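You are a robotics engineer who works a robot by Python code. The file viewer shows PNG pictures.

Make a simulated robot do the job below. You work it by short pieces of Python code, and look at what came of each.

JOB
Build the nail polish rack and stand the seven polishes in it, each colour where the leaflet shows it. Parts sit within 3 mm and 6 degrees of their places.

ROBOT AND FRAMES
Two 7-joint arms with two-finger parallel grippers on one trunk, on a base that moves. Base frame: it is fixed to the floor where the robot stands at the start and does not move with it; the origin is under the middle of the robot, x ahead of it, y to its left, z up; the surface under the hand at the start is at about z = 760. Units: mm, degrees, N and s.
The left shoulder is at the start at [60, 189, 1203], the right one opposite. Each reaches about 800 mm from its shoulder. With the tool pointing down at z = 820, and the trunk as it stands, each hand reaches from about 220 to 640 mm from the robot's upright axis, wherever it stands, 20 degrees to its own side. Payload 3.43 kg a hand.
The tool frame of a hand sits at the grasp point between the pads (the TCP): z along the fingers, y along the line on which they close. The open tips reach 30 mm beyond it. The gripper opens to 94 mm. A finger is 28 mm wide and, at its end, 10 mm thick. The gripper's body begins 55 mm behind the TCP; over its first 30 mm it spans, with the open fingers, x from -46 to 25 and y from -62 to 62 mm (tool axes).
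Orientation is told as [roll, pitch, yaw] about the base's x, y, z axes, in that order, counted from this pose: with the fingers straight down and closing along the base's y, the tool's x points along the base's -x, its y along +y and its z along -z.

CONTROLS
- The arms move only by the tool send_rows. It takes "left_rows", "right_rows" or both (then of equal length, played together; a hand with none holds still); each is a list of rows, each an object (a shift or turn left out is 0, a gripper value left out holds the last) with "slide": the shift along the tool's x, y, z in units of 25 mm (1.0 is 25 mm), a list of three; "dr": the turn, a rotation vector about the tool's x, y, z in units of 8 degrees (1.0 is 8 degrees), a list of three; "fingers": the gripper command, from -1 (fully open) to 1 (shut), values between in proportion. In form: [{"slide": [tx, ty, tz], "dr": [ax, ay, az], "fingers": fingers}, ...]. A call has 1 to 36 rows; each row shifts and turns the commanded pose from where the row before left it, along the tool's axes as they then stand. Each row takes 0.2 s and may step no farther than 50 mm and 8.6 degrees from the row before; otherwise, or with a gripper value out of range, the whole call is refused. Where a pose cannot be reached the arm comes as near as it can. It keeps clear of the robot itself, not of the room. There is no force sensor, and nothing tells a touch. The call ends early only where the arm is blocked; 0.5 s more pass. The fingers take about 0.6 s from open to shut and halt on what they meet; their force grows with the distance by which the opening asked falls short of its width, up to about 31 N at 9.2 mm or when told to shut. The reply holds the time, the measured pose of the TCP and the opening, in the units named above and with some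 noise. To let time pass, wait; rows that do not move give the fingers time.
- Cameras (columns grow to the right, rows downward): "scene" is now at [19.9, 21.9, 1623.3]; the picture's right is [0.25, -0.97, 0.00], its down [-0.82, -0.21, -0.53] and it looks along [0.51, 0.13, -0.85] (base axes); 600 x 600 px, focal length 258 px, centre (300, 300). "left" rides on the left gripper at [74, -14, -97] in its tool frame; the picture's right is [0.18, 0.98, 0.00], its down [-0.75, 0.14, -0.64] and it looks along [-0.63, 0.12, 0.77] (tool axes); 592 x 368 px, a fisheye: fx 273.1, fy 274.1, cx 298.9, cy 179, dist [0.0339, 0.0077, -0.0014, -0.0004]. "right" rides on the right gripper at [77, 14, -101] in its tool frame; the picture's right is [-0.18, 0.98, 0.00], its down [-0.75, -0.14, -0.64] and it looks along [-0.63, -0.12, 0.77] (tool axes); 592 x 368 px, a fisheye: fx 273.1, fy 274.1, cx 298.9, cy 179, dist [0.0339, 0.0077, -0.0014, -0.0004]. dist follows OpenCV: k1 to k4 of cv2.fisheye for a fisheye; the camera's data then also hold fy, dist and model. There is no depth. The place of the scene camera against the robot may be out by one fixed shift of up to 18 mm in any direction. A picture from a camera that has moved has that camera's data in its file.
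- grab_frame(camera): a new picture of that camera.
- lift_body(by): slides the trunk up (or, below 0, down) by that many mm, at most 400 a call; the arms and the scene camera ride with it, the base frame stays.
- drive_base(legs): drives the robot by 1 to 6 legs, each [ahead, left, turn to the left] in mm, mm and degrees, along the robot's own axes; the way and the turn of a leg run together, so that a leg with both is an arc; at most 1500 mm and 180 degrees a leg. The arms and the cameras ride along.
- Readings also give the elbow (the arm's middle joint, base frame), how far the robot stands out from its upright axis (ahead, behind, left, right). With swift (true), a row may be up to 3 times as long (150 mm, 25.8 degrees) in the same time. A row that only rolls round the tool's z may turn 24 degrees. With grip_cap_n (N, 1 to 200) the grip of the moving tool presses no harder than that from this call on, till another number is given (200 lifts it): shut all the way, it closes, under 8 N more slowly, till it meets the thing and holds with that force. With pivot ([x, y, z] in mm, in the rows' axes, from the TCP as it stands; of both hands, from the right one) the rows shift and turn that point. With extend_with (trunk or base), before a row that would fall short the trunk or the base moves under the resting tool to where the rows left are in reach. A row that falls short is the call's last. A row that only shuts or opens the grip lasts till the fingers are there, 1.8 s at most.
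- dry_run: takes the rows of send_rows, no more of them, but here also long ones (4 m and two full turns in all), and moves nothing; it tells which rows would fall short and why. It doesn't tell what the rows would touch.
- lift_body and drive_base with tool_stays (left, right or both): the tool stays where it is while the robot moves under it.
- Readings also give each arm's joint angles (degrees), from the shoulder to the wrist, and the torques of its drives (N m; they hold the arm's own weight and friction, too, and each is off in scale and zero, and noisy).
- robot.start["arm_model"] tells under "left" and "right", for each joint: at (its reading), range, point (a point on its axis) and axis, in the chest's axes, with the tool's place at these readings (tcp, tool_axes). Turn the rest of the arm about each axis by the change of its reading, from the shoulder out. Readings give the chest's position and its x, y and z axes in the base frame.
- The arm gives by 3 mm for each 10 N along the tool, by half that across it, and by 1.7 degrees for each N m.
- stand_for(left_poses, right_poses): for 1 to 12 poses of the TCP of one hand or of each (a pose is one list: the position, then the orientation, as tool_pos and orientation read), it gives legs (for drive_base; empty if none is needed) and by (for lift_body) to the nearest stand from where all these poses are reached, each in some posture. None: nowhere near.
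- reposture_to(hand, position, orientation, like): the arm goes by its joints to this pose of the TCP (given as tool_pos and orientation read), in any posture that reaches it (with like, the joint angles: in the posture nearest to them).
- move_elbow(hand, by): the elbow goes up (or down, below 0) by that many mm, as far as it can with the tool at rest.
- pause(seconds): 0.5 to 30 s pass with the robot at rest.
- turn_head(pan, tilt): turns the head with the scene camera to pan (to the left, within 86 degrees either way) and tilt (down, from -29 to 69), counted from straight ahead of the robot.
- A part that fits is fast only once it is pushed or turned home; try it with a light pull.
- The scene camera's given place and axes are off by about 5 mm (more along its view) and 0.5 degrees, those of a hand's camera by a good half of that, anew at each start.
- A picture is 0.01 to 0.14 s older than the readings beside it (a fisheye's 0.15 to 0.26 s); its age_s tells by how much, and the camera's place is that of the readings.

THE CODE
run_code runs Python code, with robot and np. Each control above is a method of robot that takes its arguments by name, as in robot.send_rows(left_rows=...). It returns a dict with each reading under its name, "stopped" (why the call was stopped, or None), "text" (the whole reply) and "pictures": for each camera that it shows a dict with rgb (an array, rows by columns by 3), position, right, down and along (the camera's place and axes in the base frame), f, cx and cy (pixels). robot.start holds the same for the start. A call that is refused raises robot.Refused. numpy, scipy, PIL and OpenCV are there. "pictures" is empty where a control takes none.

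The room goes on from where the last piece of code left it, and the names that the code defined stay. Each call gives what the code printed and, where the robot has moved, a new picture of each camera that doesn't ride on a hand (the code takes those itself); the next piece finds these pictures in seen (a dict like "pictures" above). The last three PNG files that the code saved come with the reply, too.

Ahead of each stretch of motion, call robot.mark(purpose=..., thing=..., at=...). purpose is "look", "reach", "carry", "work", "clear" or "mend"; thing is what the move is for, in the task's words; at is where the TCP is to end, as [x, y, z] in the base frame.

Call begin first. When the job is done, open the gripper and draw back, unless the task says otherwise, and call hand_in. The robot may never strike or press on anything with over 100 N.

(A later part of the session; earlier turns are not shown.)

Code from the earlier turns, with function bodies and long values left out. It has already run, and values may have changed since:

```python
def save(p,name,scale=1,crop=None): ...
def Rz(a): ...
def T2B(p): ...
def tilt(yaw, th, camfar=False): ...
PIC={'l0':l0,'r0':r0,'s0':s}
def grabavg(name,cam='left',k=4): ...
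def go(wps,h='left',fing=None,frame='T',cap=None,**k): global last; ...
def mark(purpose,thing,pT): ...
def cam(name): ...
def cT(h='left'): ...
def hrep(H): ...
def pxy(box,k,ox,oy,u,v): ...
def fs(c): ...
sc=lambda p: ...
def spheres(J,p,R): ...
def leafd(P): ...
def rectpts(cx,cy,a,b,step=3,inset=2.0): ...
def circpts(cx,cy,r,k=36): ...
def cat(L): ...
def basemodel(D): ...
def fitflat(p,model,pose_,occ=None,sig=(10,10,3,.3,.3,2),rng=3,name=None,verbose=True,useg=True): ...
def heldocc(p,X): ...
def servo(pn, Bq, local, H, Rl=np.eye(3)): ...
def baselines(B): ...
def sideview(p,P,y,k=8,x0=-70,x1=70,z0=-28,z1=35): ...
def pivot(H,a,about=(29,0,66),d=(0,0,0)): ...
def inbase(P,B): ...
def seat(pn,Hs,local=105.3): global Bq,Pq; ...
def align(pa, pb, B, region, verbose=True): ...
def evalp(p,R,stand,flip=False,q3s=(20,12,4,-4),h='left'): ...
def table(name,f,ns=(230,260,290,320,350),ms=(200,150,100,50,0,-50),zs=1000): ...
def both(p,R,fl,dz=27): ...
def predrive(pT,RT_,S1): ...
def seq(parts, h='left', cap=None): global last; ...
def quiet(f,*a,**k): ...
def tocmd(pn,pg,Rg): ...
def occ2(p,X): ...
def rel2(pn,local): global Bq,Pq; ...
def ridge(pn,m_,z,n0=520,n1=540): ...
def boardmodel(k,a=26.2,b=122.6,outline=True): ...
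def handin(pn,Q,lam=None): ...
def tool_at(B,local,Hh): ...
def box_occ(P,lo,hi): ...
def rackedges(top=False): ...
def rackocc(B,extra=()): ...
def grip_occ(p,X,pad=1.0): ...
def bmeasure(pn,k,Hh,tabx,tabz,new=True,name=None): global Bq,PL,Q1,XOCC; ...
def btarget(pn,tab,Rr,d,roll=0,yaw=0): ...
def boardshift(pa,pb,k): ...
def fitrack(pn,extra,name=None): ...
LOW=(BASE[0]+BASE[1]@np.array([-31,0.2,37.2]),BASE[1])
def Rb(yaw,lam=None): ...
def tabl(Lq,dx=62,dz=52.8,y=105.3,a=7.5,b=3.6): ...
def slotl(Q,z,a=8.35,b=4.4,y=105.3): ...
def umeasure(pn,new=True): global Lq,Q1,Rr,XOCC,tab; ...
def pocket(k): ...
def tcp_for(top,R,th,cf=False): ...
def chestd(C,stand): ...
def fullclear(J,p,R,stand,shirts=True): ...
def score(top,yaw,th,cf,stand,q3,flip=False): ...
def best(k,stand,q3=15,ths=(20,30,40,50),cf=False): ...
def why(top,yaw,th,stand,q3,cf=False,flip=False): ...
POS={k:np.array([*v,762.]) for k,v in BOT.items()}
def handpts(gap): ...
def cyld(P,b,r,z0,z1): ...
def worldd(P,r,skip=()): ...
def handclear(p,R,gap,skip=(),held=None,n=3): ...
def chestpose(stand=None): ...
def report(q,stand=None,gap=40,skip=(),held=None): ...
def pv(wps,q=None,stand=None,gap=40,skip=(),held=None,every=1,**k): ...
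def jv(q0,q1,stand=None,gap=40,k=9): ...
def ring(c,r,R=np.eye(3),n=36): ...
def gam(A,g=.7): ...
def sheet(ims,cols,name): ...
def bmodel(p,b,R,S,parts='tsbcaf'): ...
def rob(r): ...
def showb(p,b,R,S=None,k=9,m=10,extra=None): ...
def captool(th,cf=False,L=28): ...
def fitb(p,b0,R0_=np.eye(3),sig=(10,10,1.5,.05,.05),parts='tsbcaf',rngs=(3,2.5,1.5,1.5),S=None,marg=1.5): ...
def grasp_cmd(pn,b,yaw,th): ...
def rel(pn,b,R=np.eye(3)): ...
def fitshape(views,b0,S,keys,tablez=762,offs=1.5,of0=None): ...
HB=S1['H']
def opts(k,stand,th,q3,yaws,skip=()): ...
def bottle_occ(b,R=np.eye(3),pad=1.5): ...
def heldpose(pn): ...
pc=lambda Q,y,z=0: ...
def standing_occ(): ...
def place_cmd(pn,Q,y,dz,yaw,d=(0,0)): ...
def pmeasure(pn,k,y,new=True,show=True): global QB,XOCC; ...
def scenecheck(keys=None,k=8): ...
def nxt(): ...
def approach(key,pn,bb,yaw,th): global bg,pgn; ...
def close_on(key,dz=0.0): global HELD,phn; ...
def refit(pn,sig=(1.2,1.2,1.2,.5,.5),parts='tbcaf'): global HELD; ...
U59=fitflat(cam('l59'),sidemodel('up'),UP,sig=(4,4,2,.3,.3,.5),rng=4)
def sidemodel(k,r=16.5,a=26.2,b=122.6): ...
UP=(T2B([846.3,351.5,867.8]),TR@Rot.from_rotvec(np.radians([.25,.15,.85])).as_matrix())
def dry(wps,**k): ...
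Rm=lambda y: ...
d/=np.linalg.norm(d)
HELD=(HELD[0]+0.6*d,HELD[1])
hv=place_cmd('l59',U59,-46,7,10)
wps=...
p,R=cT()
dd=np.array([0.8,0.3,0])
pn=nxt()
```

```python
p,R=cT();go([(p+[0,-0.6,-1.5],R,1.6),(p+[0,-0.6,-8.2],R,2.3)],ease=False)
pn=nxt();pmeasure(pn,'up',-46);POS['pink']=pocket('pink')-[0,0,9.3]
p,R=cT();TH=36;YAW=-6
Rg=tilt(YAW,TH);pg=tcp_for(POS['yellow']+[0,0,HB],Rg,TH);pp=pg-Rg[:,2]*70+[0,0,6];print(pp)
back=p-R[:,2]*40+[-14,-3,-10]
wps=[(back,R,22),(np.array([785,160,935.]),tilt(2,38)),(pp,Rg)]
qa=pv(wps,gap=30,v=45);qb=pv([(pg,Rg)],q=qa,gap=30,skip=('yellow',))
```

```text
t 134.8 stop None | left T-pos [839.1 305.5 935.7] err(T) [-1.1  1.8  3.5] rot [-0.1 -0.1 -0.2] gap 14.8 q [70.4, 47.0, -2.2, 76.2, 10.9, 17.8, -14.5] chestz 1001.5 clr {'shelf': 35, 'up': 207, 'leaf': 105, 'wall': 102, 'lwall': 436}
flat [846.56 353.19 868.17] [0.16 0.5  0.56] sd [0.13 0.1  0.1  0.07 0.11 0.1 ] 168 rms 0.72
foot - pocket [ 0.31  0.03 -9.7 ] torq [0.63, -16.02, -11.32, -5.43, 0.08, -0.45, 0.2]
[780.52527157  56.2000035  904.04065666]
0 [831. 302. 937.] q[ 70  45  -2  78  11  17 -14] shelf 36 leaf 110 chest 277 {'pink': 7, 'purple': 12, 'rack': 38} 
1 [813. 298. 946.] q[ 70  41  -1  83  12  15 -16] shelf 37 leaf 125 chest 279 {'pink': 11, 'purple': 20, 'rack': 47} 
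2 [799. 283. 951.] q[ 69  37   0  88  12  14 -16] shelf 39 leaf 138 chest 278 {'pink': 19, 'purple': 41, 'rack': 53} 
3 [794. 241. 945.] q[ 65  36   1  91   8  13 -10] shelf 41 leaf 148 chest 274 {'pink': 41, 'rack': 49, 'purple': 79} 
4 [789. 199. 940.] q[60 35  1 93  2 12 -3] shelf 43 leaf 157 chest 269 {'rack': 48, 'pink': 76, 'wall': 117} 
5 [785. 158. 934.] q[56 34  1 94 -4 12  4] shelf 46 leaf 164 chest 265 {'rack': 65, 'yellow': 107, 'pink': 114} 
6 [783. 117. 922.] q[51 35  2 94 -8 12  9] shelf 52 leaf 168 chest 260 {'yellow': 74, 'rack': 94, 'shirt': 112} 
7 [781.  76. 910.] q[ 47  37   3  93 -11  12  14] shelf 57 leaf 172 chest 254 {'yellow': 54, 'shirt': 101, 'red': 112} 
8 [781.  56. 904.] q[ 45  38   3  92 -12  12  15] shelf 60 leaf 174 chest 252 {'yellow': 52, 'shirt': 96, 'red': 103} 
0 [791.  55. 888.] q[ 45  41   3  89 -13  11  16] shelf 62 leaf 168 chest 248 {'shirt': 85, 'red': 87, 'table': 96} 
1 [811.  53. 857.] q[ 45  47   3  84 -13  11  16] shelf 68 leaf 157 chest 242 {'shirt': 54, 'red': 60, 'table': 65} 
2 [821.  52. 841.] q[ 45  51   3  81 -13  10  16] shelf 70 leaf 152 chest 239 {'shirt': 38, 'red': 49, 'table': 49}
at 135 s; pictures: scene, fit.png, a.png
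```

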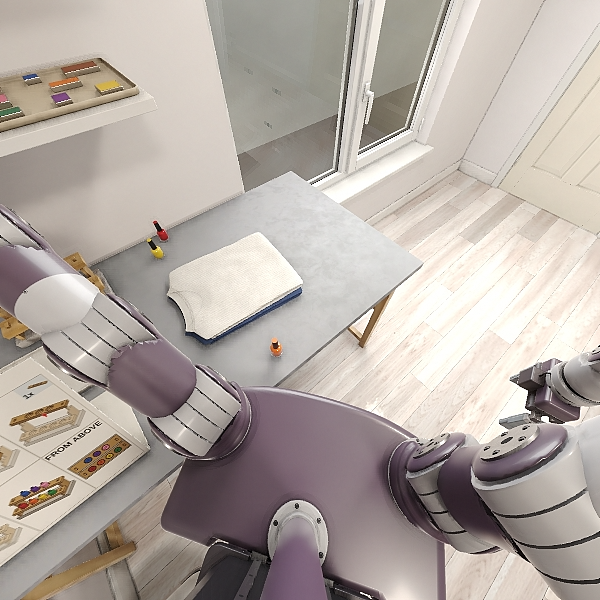

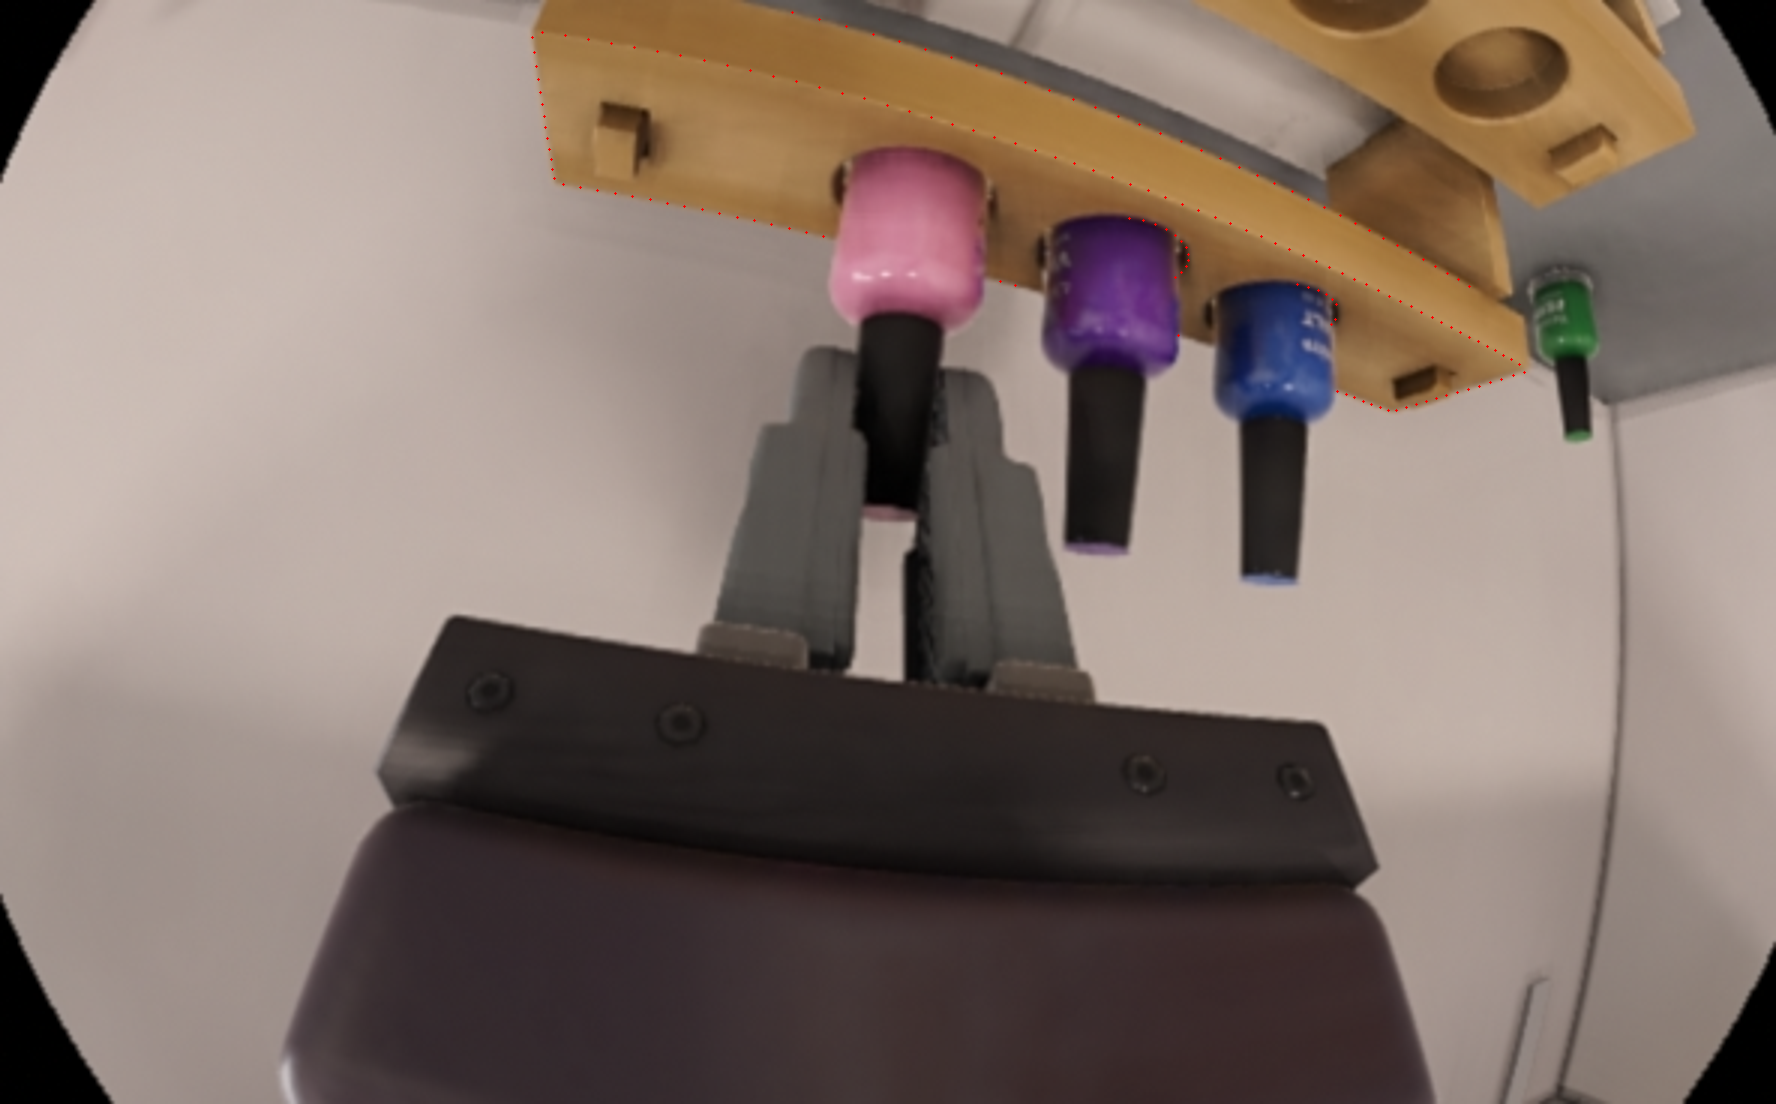

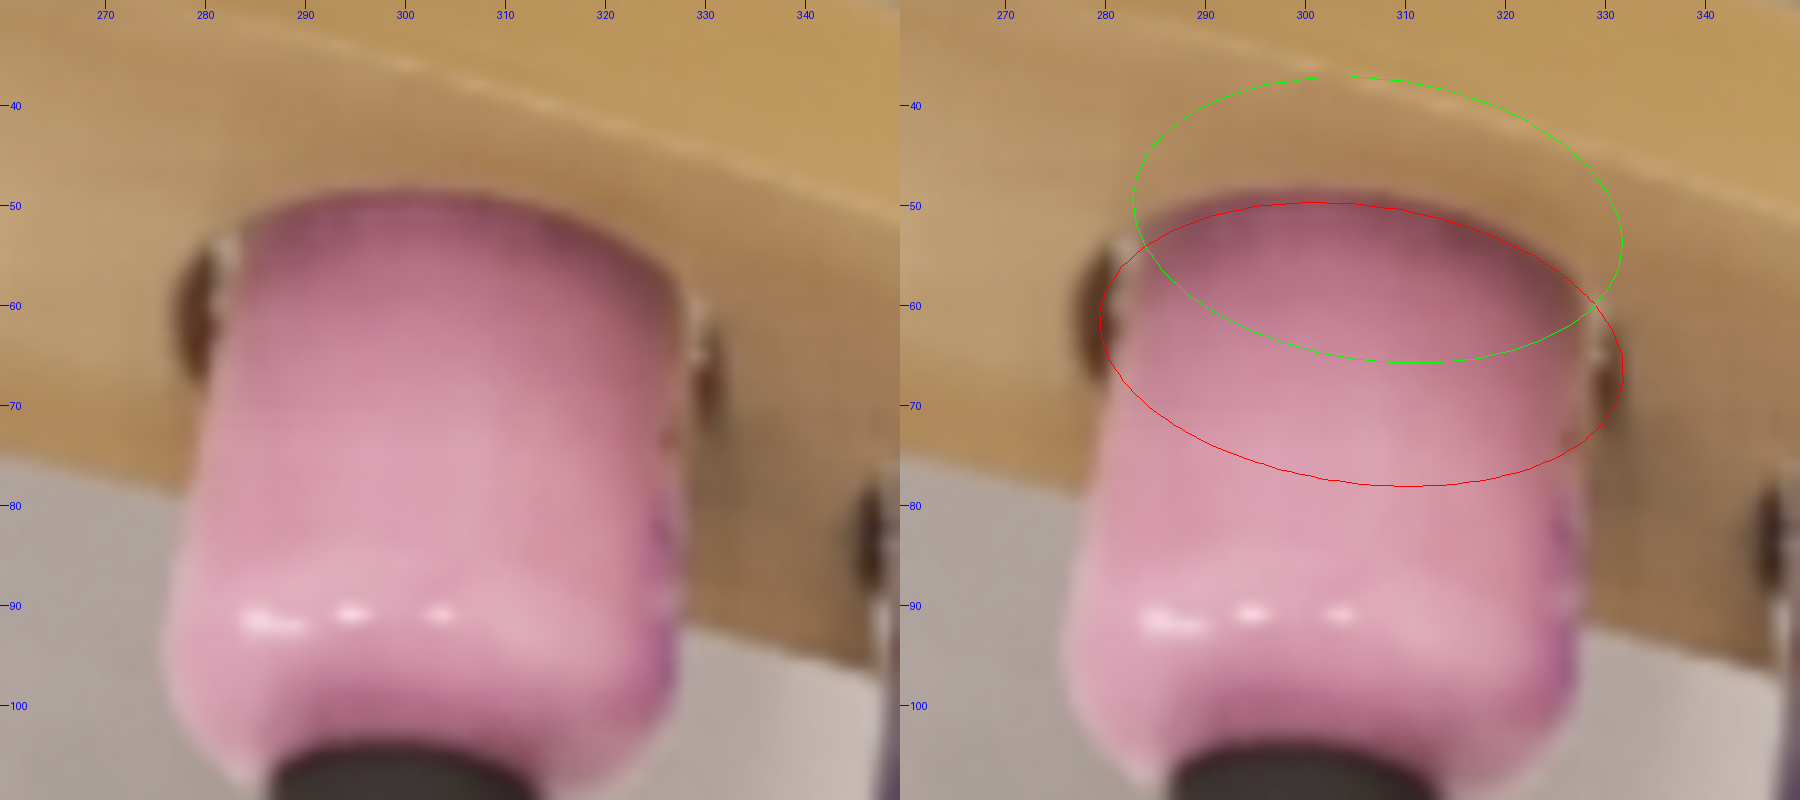

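```python
TH=32;YAW=-6
Rg=tilt(YAW,TH);pg=tcp_for(POS['yellow']+[0,0,HB],Rg,TH);pp=pg-Rg[:,2]*70+[-3,0,4]
wps=[(back,R,22),(np.array([785,160,935.]),tilt(2,34)),(pp,Rg)]
qa=pv(wps,gap=30,v=45,every=3)
mark('clear','pink polish',back)
seq([([(p+[0,0,2],R)],None,dict(v=4)),(None,30,{})]);pr=nxt();grabavg(pr);save(PIC[pr],'b.png',2)
mark('reach','yellow polish',pg)
go(wps,v=45)
pn=nxt();grabavg(pn);bb,_=fitb(cam(pn),T2B(POS['yellow']),rngs=(7,4,2.5,1.5,1.5));save(PIC[pn],'a.png',2);showb(cam(pn),bb,np.eye(3)).save('c.png')
```

```text
0 [831. 302. 937.] q[ 70  45  -2  78  11  17 -14] shelf 36 leaf 110 chest 277 {'pink': 7, 'purple': 12, 'rack': 38} 
3 [794. 241. 945.] q[65 36  0 90  6 16 -8] shelf 37 leaf 146 chest 274 {'pink': 41, 'rack': 49, 'purple': 79} 
6 [784. 117. 923.] q[51 37  1 91 -4 19  6] shelf 41 leaf 165 chest 261 {'yellow': 75, 'rack': 94, 'shirt': 111} 
8 [783.  56. 905.] q[45 40  1 88 -7 19 10] shelf 49 leaf 170 chest 254 {'yellow': 51, 'shirt': 97, 'red': 102} 
t 135.5 stop None | left T-pos [838.5 304.5 933.5] err(T) [-1.7  0.7 -0.7] rot [ 0.  -0.2 -0. ] gap 29.4 q [70.4, 46.8, -2.1, 76.6, 11.0, 17.5, -14.6] chestz 1001.4 clr {'shelf': 36, 'up': 208, 'leaf': 105, 'wall': 103, 'lwall': 437}
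t 138.3 stop None | left T-pos [779.6  57.4 907.4] err(T) [-3.2  1.8  2.3] rot [-0.3 -0.4 -0.1] gap 29.4 q [45.3, 37.1, 2.5, 88.8, -5.4, 19.4, 8.5] chestz 994.7 clr {'shelf': 52, 'up': 204, 'leaf': 171, 'wall': 152, 'lwall': 589}
bottle [829.   53.1 760.4] tilt(T) [-0.01  0.  ] sd [0.47 0.07 0.4  0.05 0.05] n 96 rms 0.91
at 138 s; pictures: scene, b.png, a.png, c.png
```

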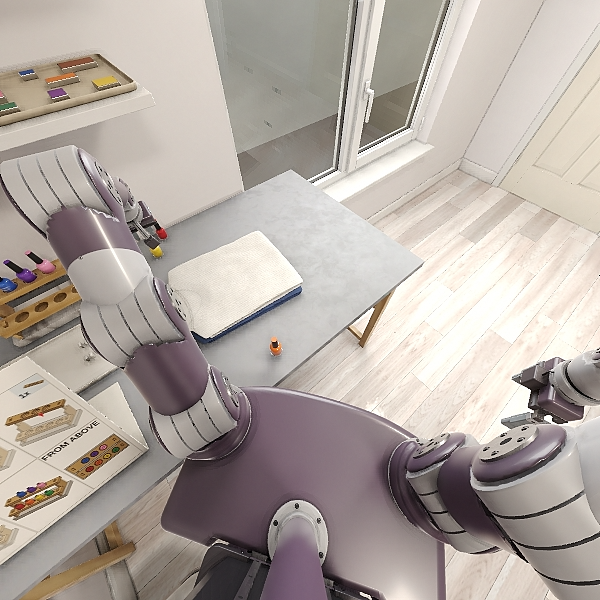

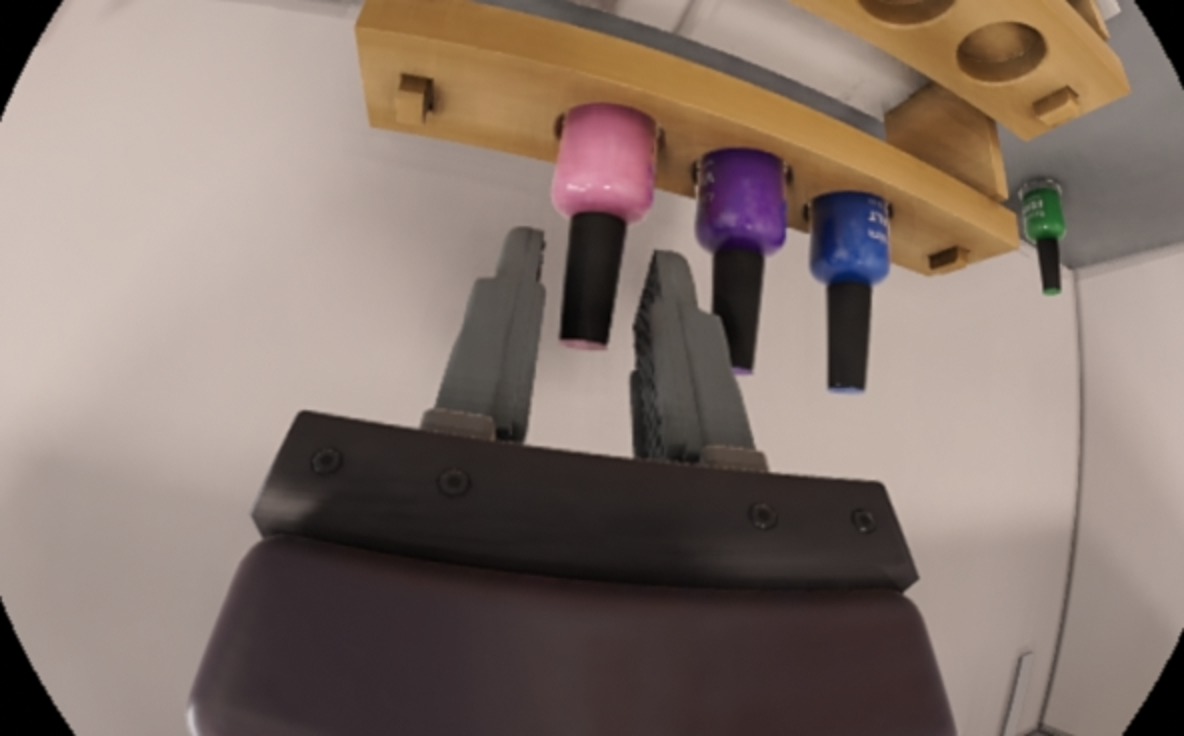

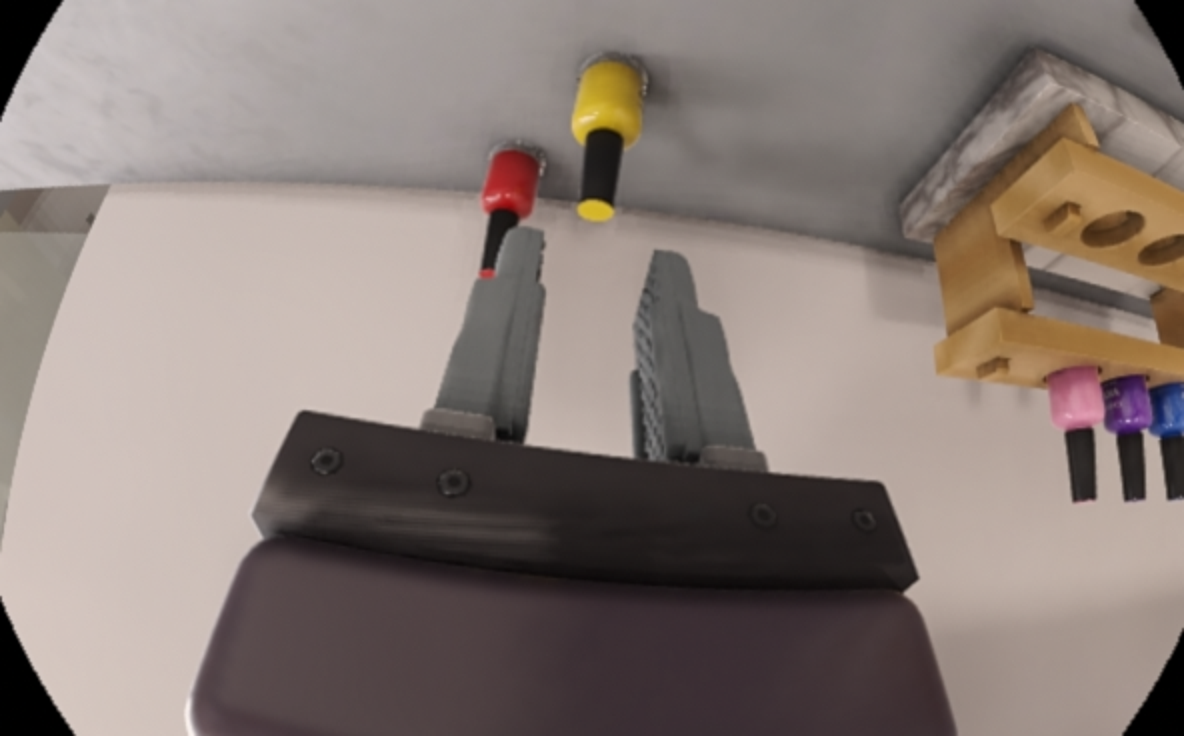

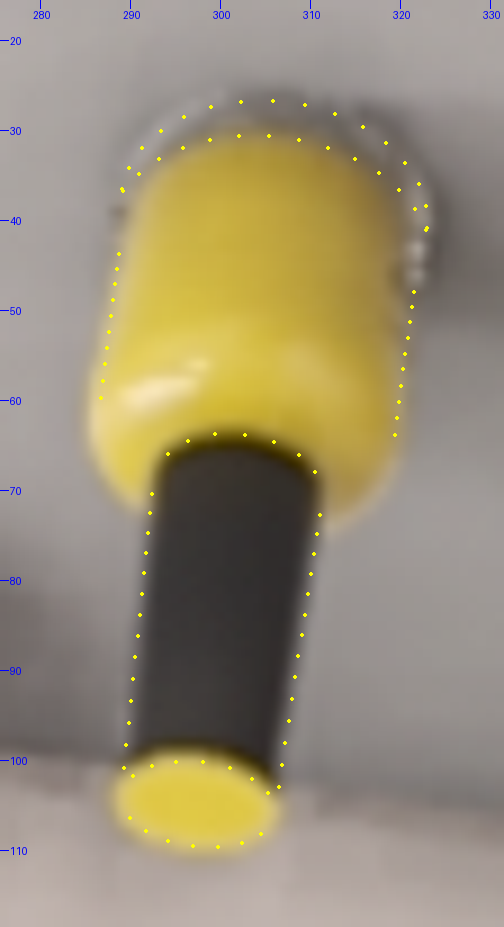

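```python
approach('yellow',pn,bb+T2B([-1.5,0.5,1.0]),YAW,TH)
```

```text
0 [790.  55. 893.] q[45 41  2 85 -6 20 10] shelf 54 leaf 165 chest 252 {'red': 89, 'shirt': 95, 'table': 100} 
4 [824.  53. 838.] q[46 52  2 76 -7 19 10] shelf 68 leaf 148 chest 241 {'shirt': 44, 'table': 45, 'red': 45} 
t 139.8 stop None | left T-pos [822.8  55.2 840.5] err(T) [-1.3  2.1  2.5] rot [-0.1 -0.1 -0.3] gap 29.4 q [45.6, 50.9, 2.7, 76.4, -6.3, 18.2, 8.9] chestz 994.7 clr {'shelf': 68, 'up': 240, 'leaf': 149, 'wall': 109, 'lwall': 589}
bottle [827.8  53.2 762.8] tilt(T) [-0.02 -0.03] sd [0.26 0.06 0.14 0.05 0.05] n 98 rms 0.85
l77 (array([-2.32618534, -0.43078043,  5.96982878]), array([ 0.52934564, -0.00543341,  0.84838887]))
at 140 s; pictures: scene, a.png, c.png
```

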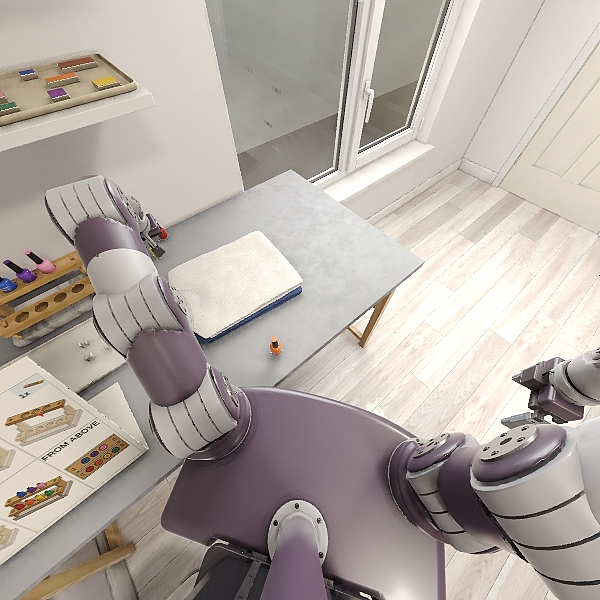

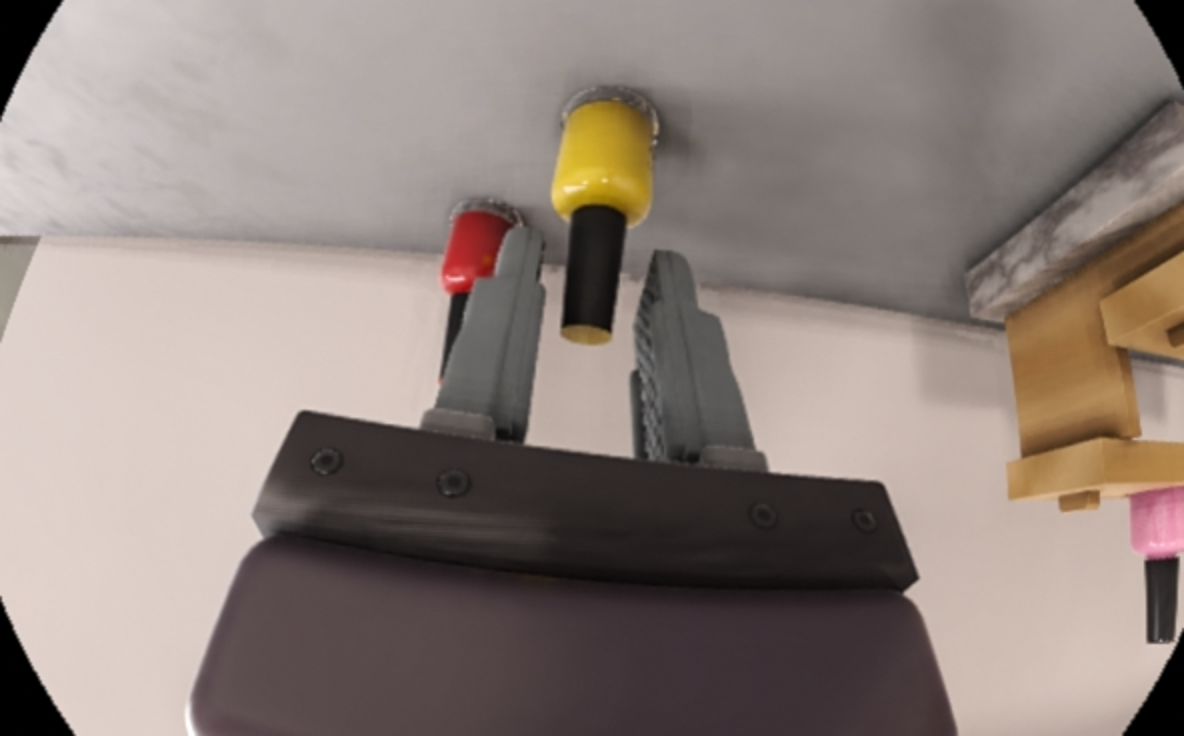

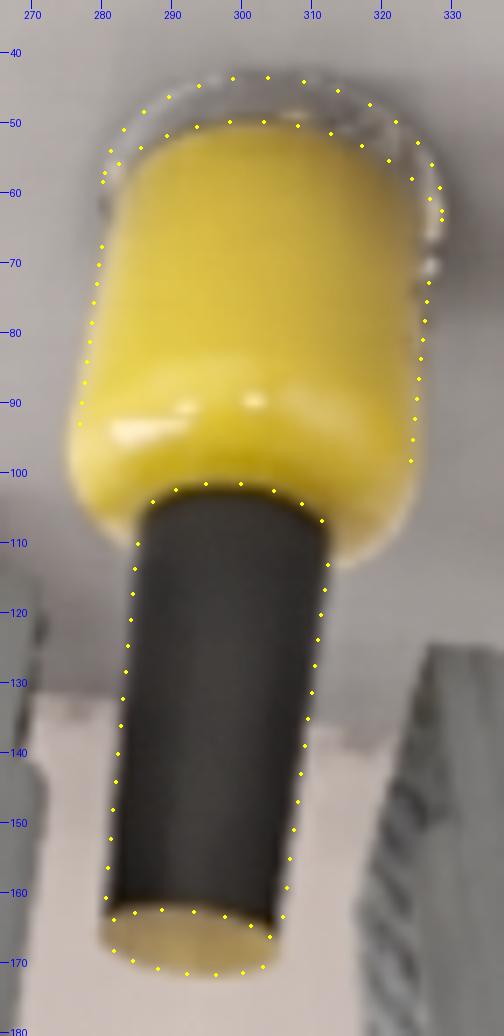

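```python
close_on('yellow')
LOW0=LOW;LOW=(UP[0]+UP[1]@np.array([-62,0,-45.8]),UP[1]);L59=(U59[0]+U59[1]@np.array([-62,0,-45.8]),U59[1])
hv=place_cmd('l59',L59,-23,7,12);p,R=cT();print(hv[0])
Rm=lambda y:Rz(y-12)@hv[1]
wps=[(p+[-8,4,40],R,22),(np.array([775,160,922.]),Rm(2)),(hv[0]+[-8,-40,13],Rm(10),35),(hv[0],hv[1],12)]
pv(wps,gap=14,held=HELD,v=45)
```

```text
t 140.3 stop None | left T-pos [823.6  54.5 839.7] err(T) [-0.5  1.4  1.7] rot [-0.  -0.1 -0.3] gap 14.4 q [45.7, 51.1, 2.6, 76.2, -6.3, 18.3, 8.8] chestz 994.7 clr {'shelf': 68, 'up': 240, 'leaf': 148, 'wall': 108, 'lwall': 590}
bottle [827.   53.6 763.2] tilt(T) [-0.11  0.45] sd [0.26 0.14 0.31 0.33 0.39] n 62 rms 0.9
foot in tool [37.54 -0.41 69.87] -> [37.99 -0.95 68.39] top [-1.63  0.08  4.35] axis [ 0.526 -0.014  0.85 ]
[782.87918542 326.92549632 905.35989162]
0 [822.  54. 848.] q[46 50  2 76 -6 20  9] shelf 65 leaf 149 chest 243 {'table': 8, 'shirt': 55, 'red': 55} 
1 [818.  56. 869.] q[46 48  2 78 -6 21  8] shelf 57 leaf 153 chest 247 {'table': 29, 'red': 61, 'shirt': 75} 
2 [807.  79. 888.] q[48 44  2 81 -5 21  8] shelf 50 leaf 155 chest 253 {'table': 47, 'red': 85, 'shirt': 87} 
3 [792. 117. 904.] q[51 39  3 86 -5 21  7] shelf 47 leaf 157 chest 259 {'table': 63, 'shirt': 73, 'rack': 95} 
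4 [777. 155. 920.] q[55 35  3 90 -4 21  5] shelf 44 leaf 160 chest 265 {'rack': 59, 'shirt': 68, 'table': 79} 
5 [775. 190. 921.] q[59 34  3 90 -2 21  1] shelf 44 leaf 154 chest 268 {'rack': 29, 'table': 80, 'shirt': 83} 
6 [775. 224. 920.] q[63 35  2 90  1 21 -3] shelf 45 leaf 147 chest 271 {'rack': 11, 'pink': 66, 'table': 79} 
7 [775. 258. 919.] q[67 36  2 88  3 22 -6] shelf 46 leaf 138 chest 274 {'rack': 10, 'pink': 43, 'purple': 74} 
8 [775. 289. 918.] q[70 38  2 86  5 22 -9] shelf 47 leaf 129 chest 277 {'rack': 15, 'pink': 36, 'purple': 51} 
9 [777. 300. 914.] q[ 71  39   2  85   5  23 -10] shelf 49 leaf 123 chest 278 {'rack': 12, 'pink': 30, 'purple': 43} 
10 [780. 311. 911.] q[ 72  40   1  84   6  23 -11] shelf 50 leaf 117 chest 279 {'rack': 8, 'pink': 27, 'purple': 36} 
11 [782. 321. 907.] q[ 73  42   1  82   7  23 -12] shelf 51 leaf 111 chest 279 {'rack': 5, 'pink': 26, 'purple': 30} 
12 [783. 327. 905.] q[ 74  42   1  81   7  24 -12] shelf 52 leaf 108 chest 280 {'rack': 3, 'pink': 26, 'purple': 28}
at 140 s; pictures: scene, c.png
```

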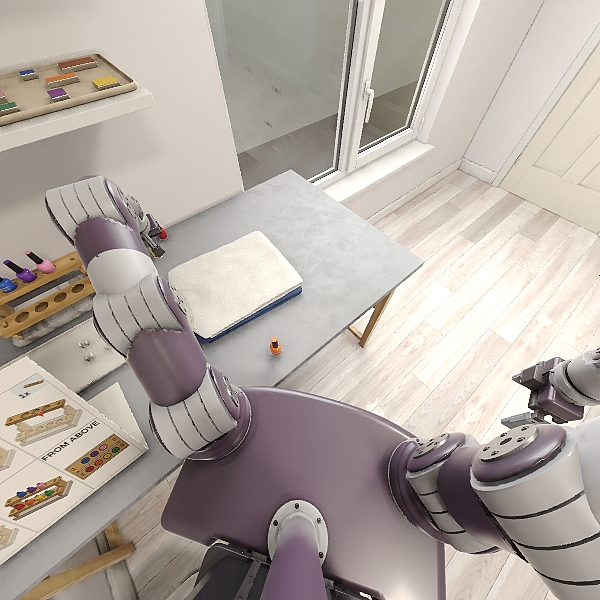

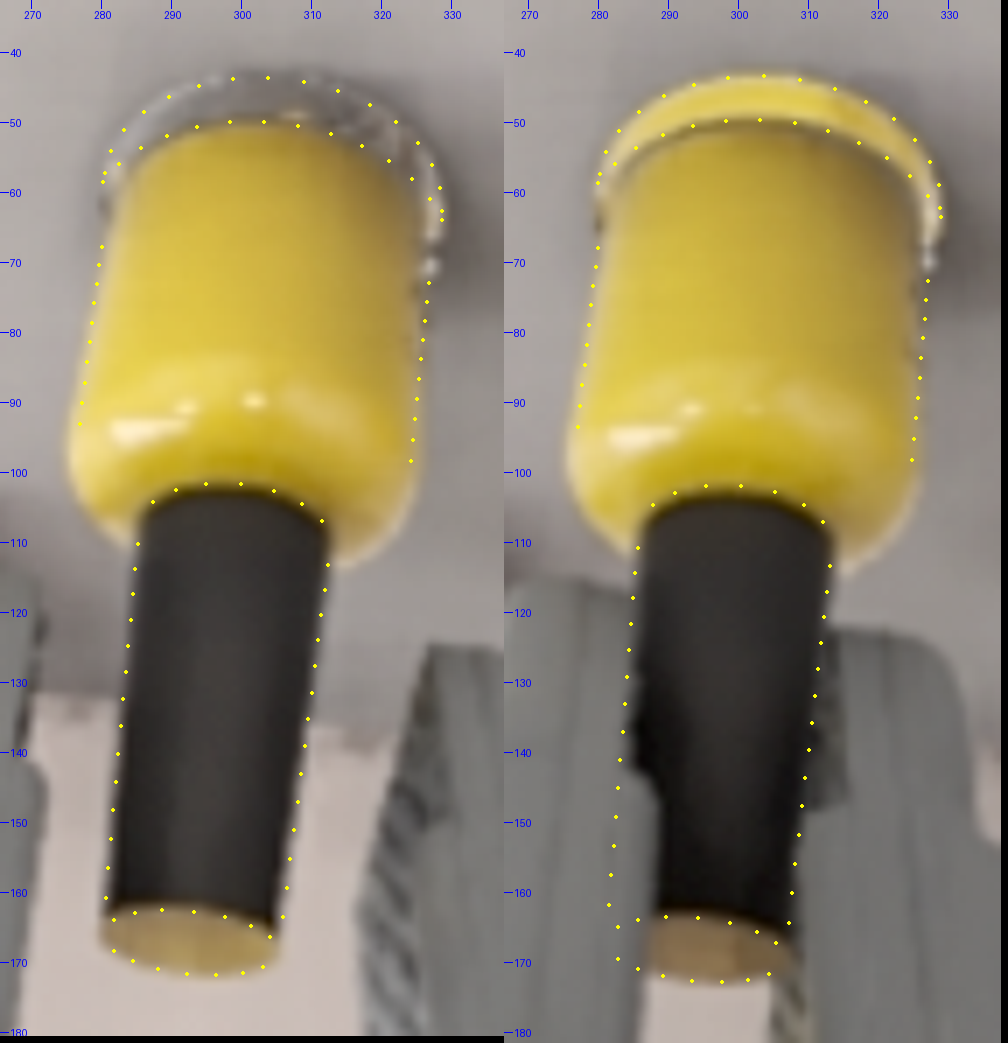

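```python
def along(k):
    global HELD
    d=HELD[0]+HELD[1]*HB-np.array([84,-16,-109.]);HELD=(HELD[0]+k*d/np.linalg.norm(d),HELD[1])
along(1.0);hv=place_cmd('l59',L59,-23,7,12)
wps=[(p+[-8,4,40],R,22),(np.array([775,160,927.]),Rm(2)),(hv[0]+[-8,-40,18],Rm(10),35),(hv[0],hv[1],12)]
mark('carry','yellow polish',hv[0]+[0,0,-16])
go(wps,v=45);pn=nxt();pmeasure(pn,'lo',-23)
```

```text
t 143.7 stop None | left T-pos [779.9 327.7 906.5] err(T) [-2.3  1.   0.5] rot [-0.2  0.1 -0.1] gap 14.4 q [73.9, 40.5, 3.0, 81.2, 7.6, 23.7, -13.2] chestz 996.0 clr {'shelf': 51, 'up': 210, 'leaf': 112, 'wall': 147, 'lwall': 413}
flat [785.06 351.12 822.76] [ 0.37 -0.31  0.93] sd [0.1  0.06 0.11 0.07 0.13 0.07] 251 rms 0.81
foot - pocket [-0.48  1.37  6.78] torq [1.01, -16.75, -13.1, -6.22, 0.12, -0.58, 0.13]
at 144 s; pictures: scene, fit.png, a.png
```

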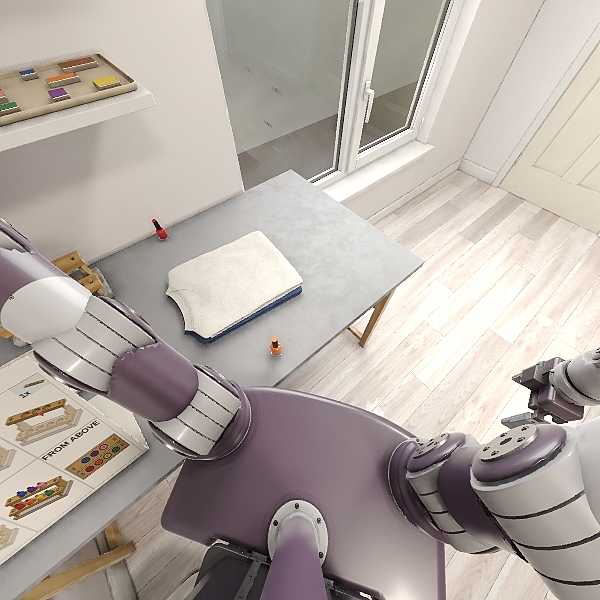

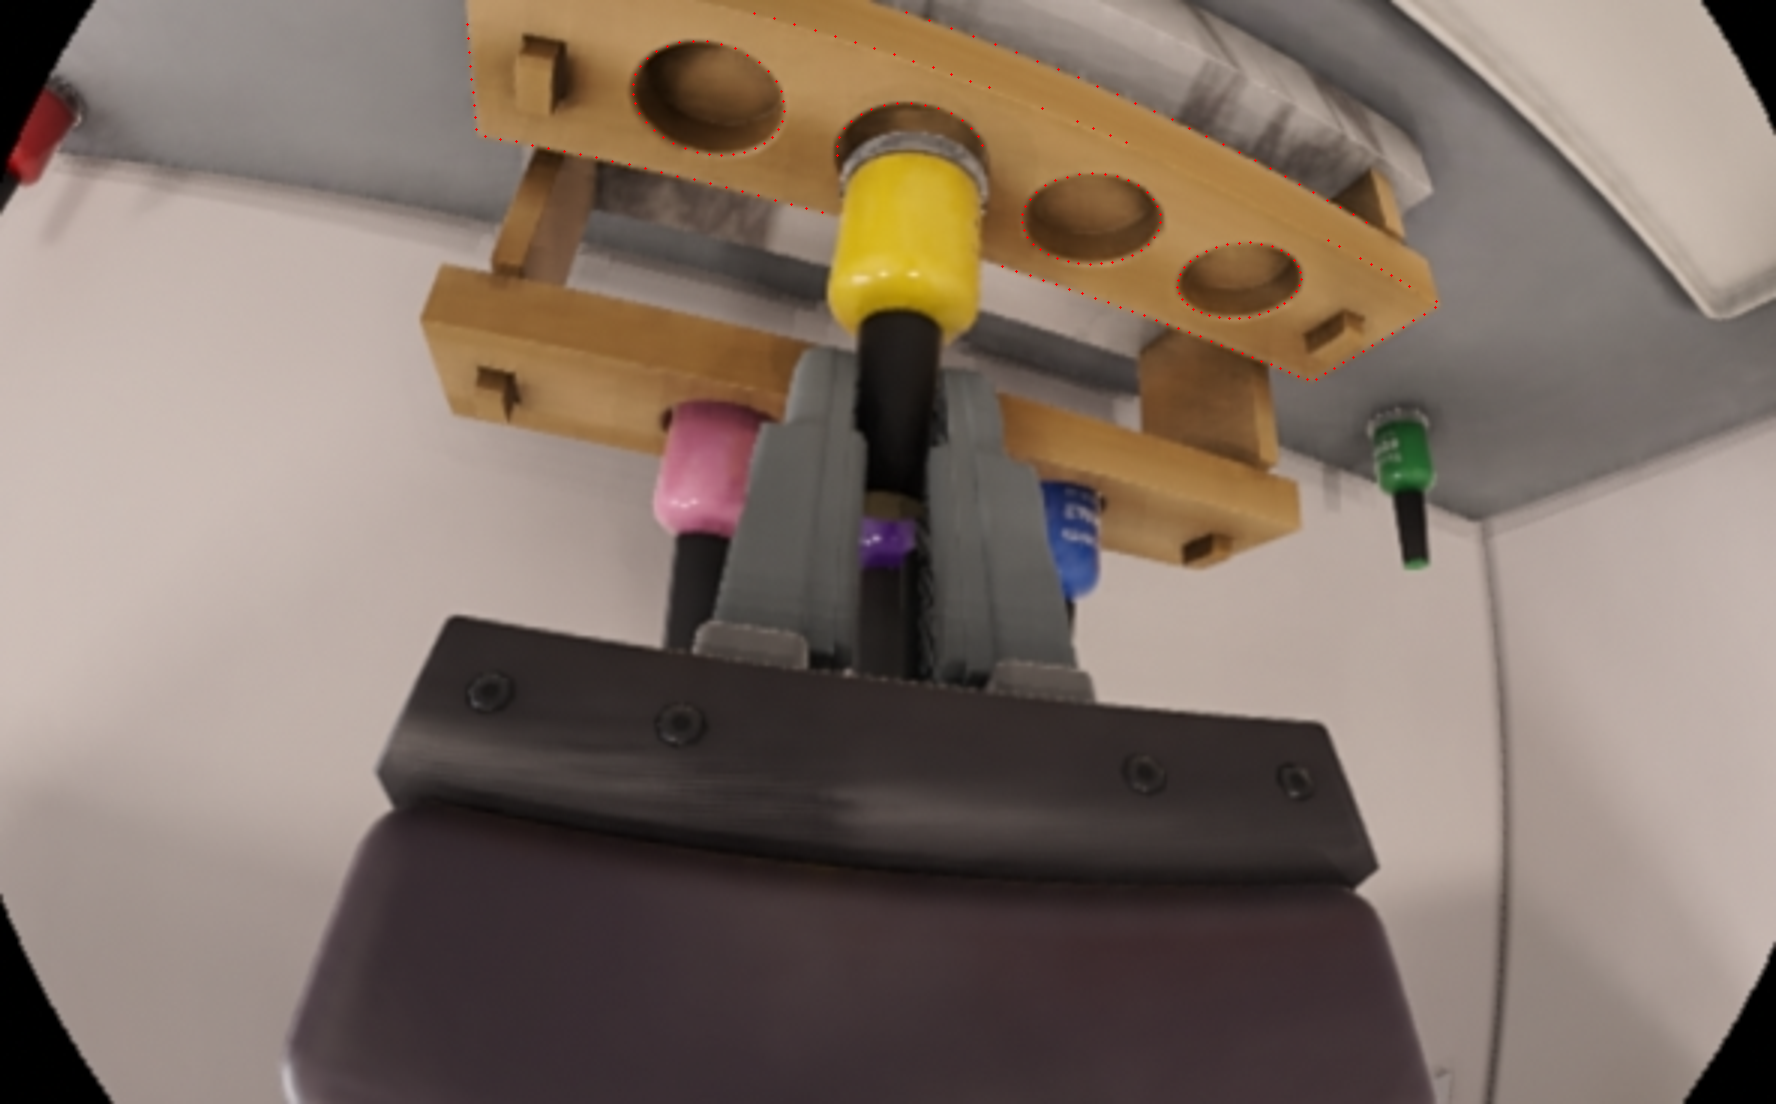

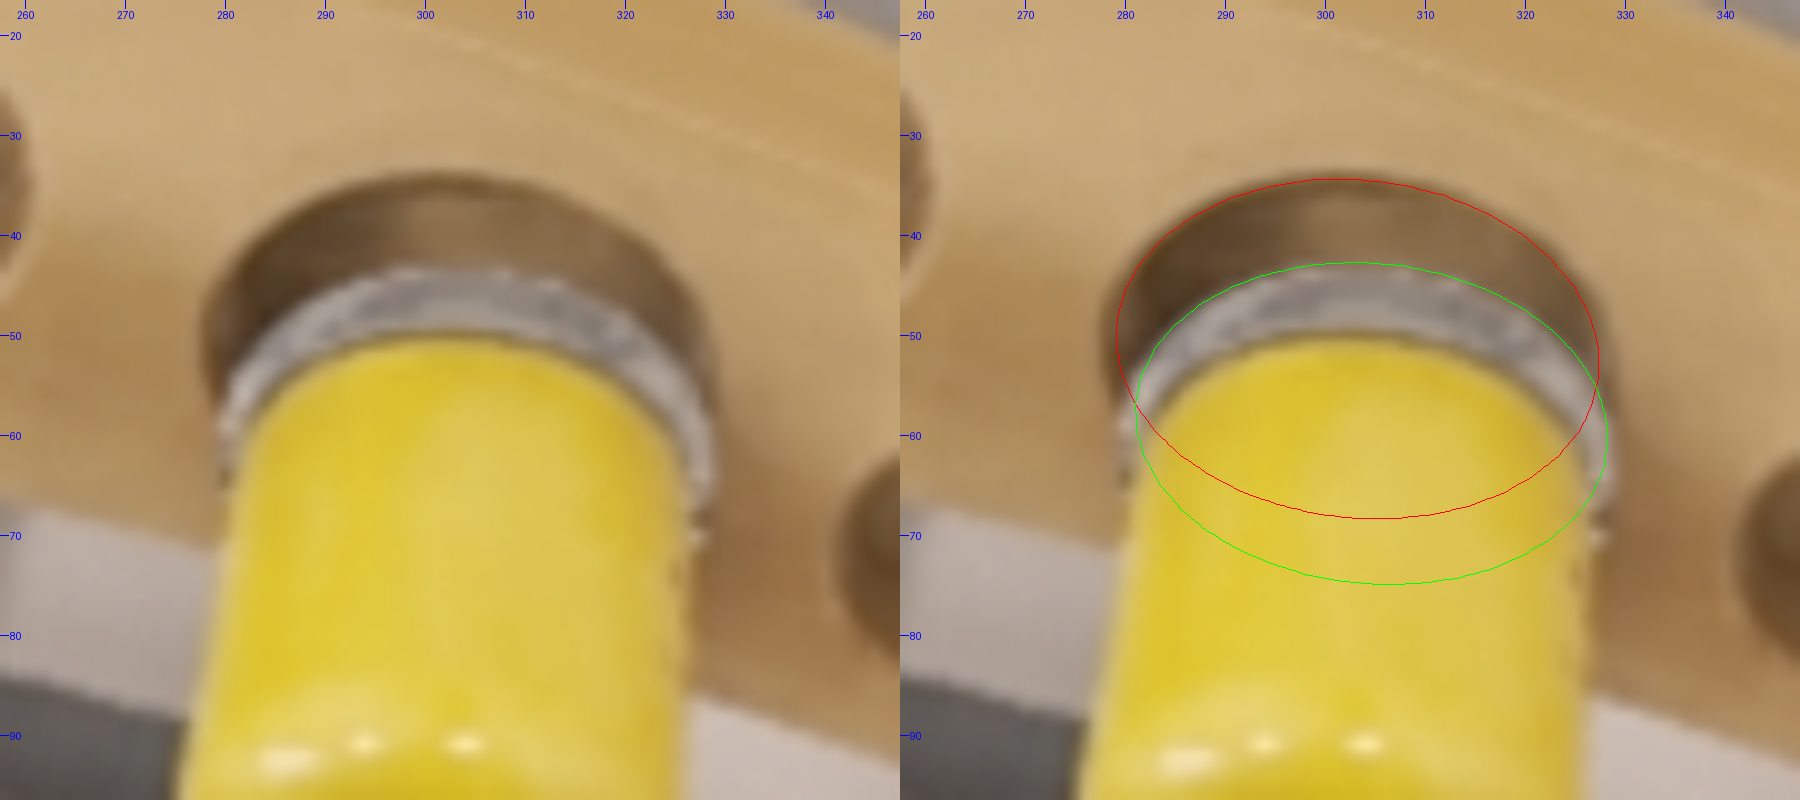

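```python
p,R=cT();dd=np.array([0.3,-1.3,0])
go([(p+dd+[0,0,-3.5],R,2),(p+dd+[0,0,-10.3],R,2.2)],ease=False)
pn=nxt();pmeasure(pn,'lo',-23)
```

```text
t 145.1 stop None | left T-pos [781.8 326.4 895.1] err(T) [-0.7  1.  -0.6] rot [-0.2  0.1 -0.1] gap 14.4 q [73.7, 41.3, 3.7, 81.2, 7.8, 22.3, -13.3] chestz 996.0 clr {'shelf': 57, 'up': 216, 'leaf': 108, 'wall': 146, 'lwall': 415}
flat [785.92 349.83 821.7 ] [ 0.4  -0.16  0.97] sd [0.08 0.06 0.08 0.07 0.12 0.07] 255 rms 0.81
foot - pocket [-0.51 -0.04 -3.63] torq [0.93, -17.05, -13.0, -6.22, 0.04, -0.67, 0.15]
at 145 s; pictures: scene, fit.png, a.png
```

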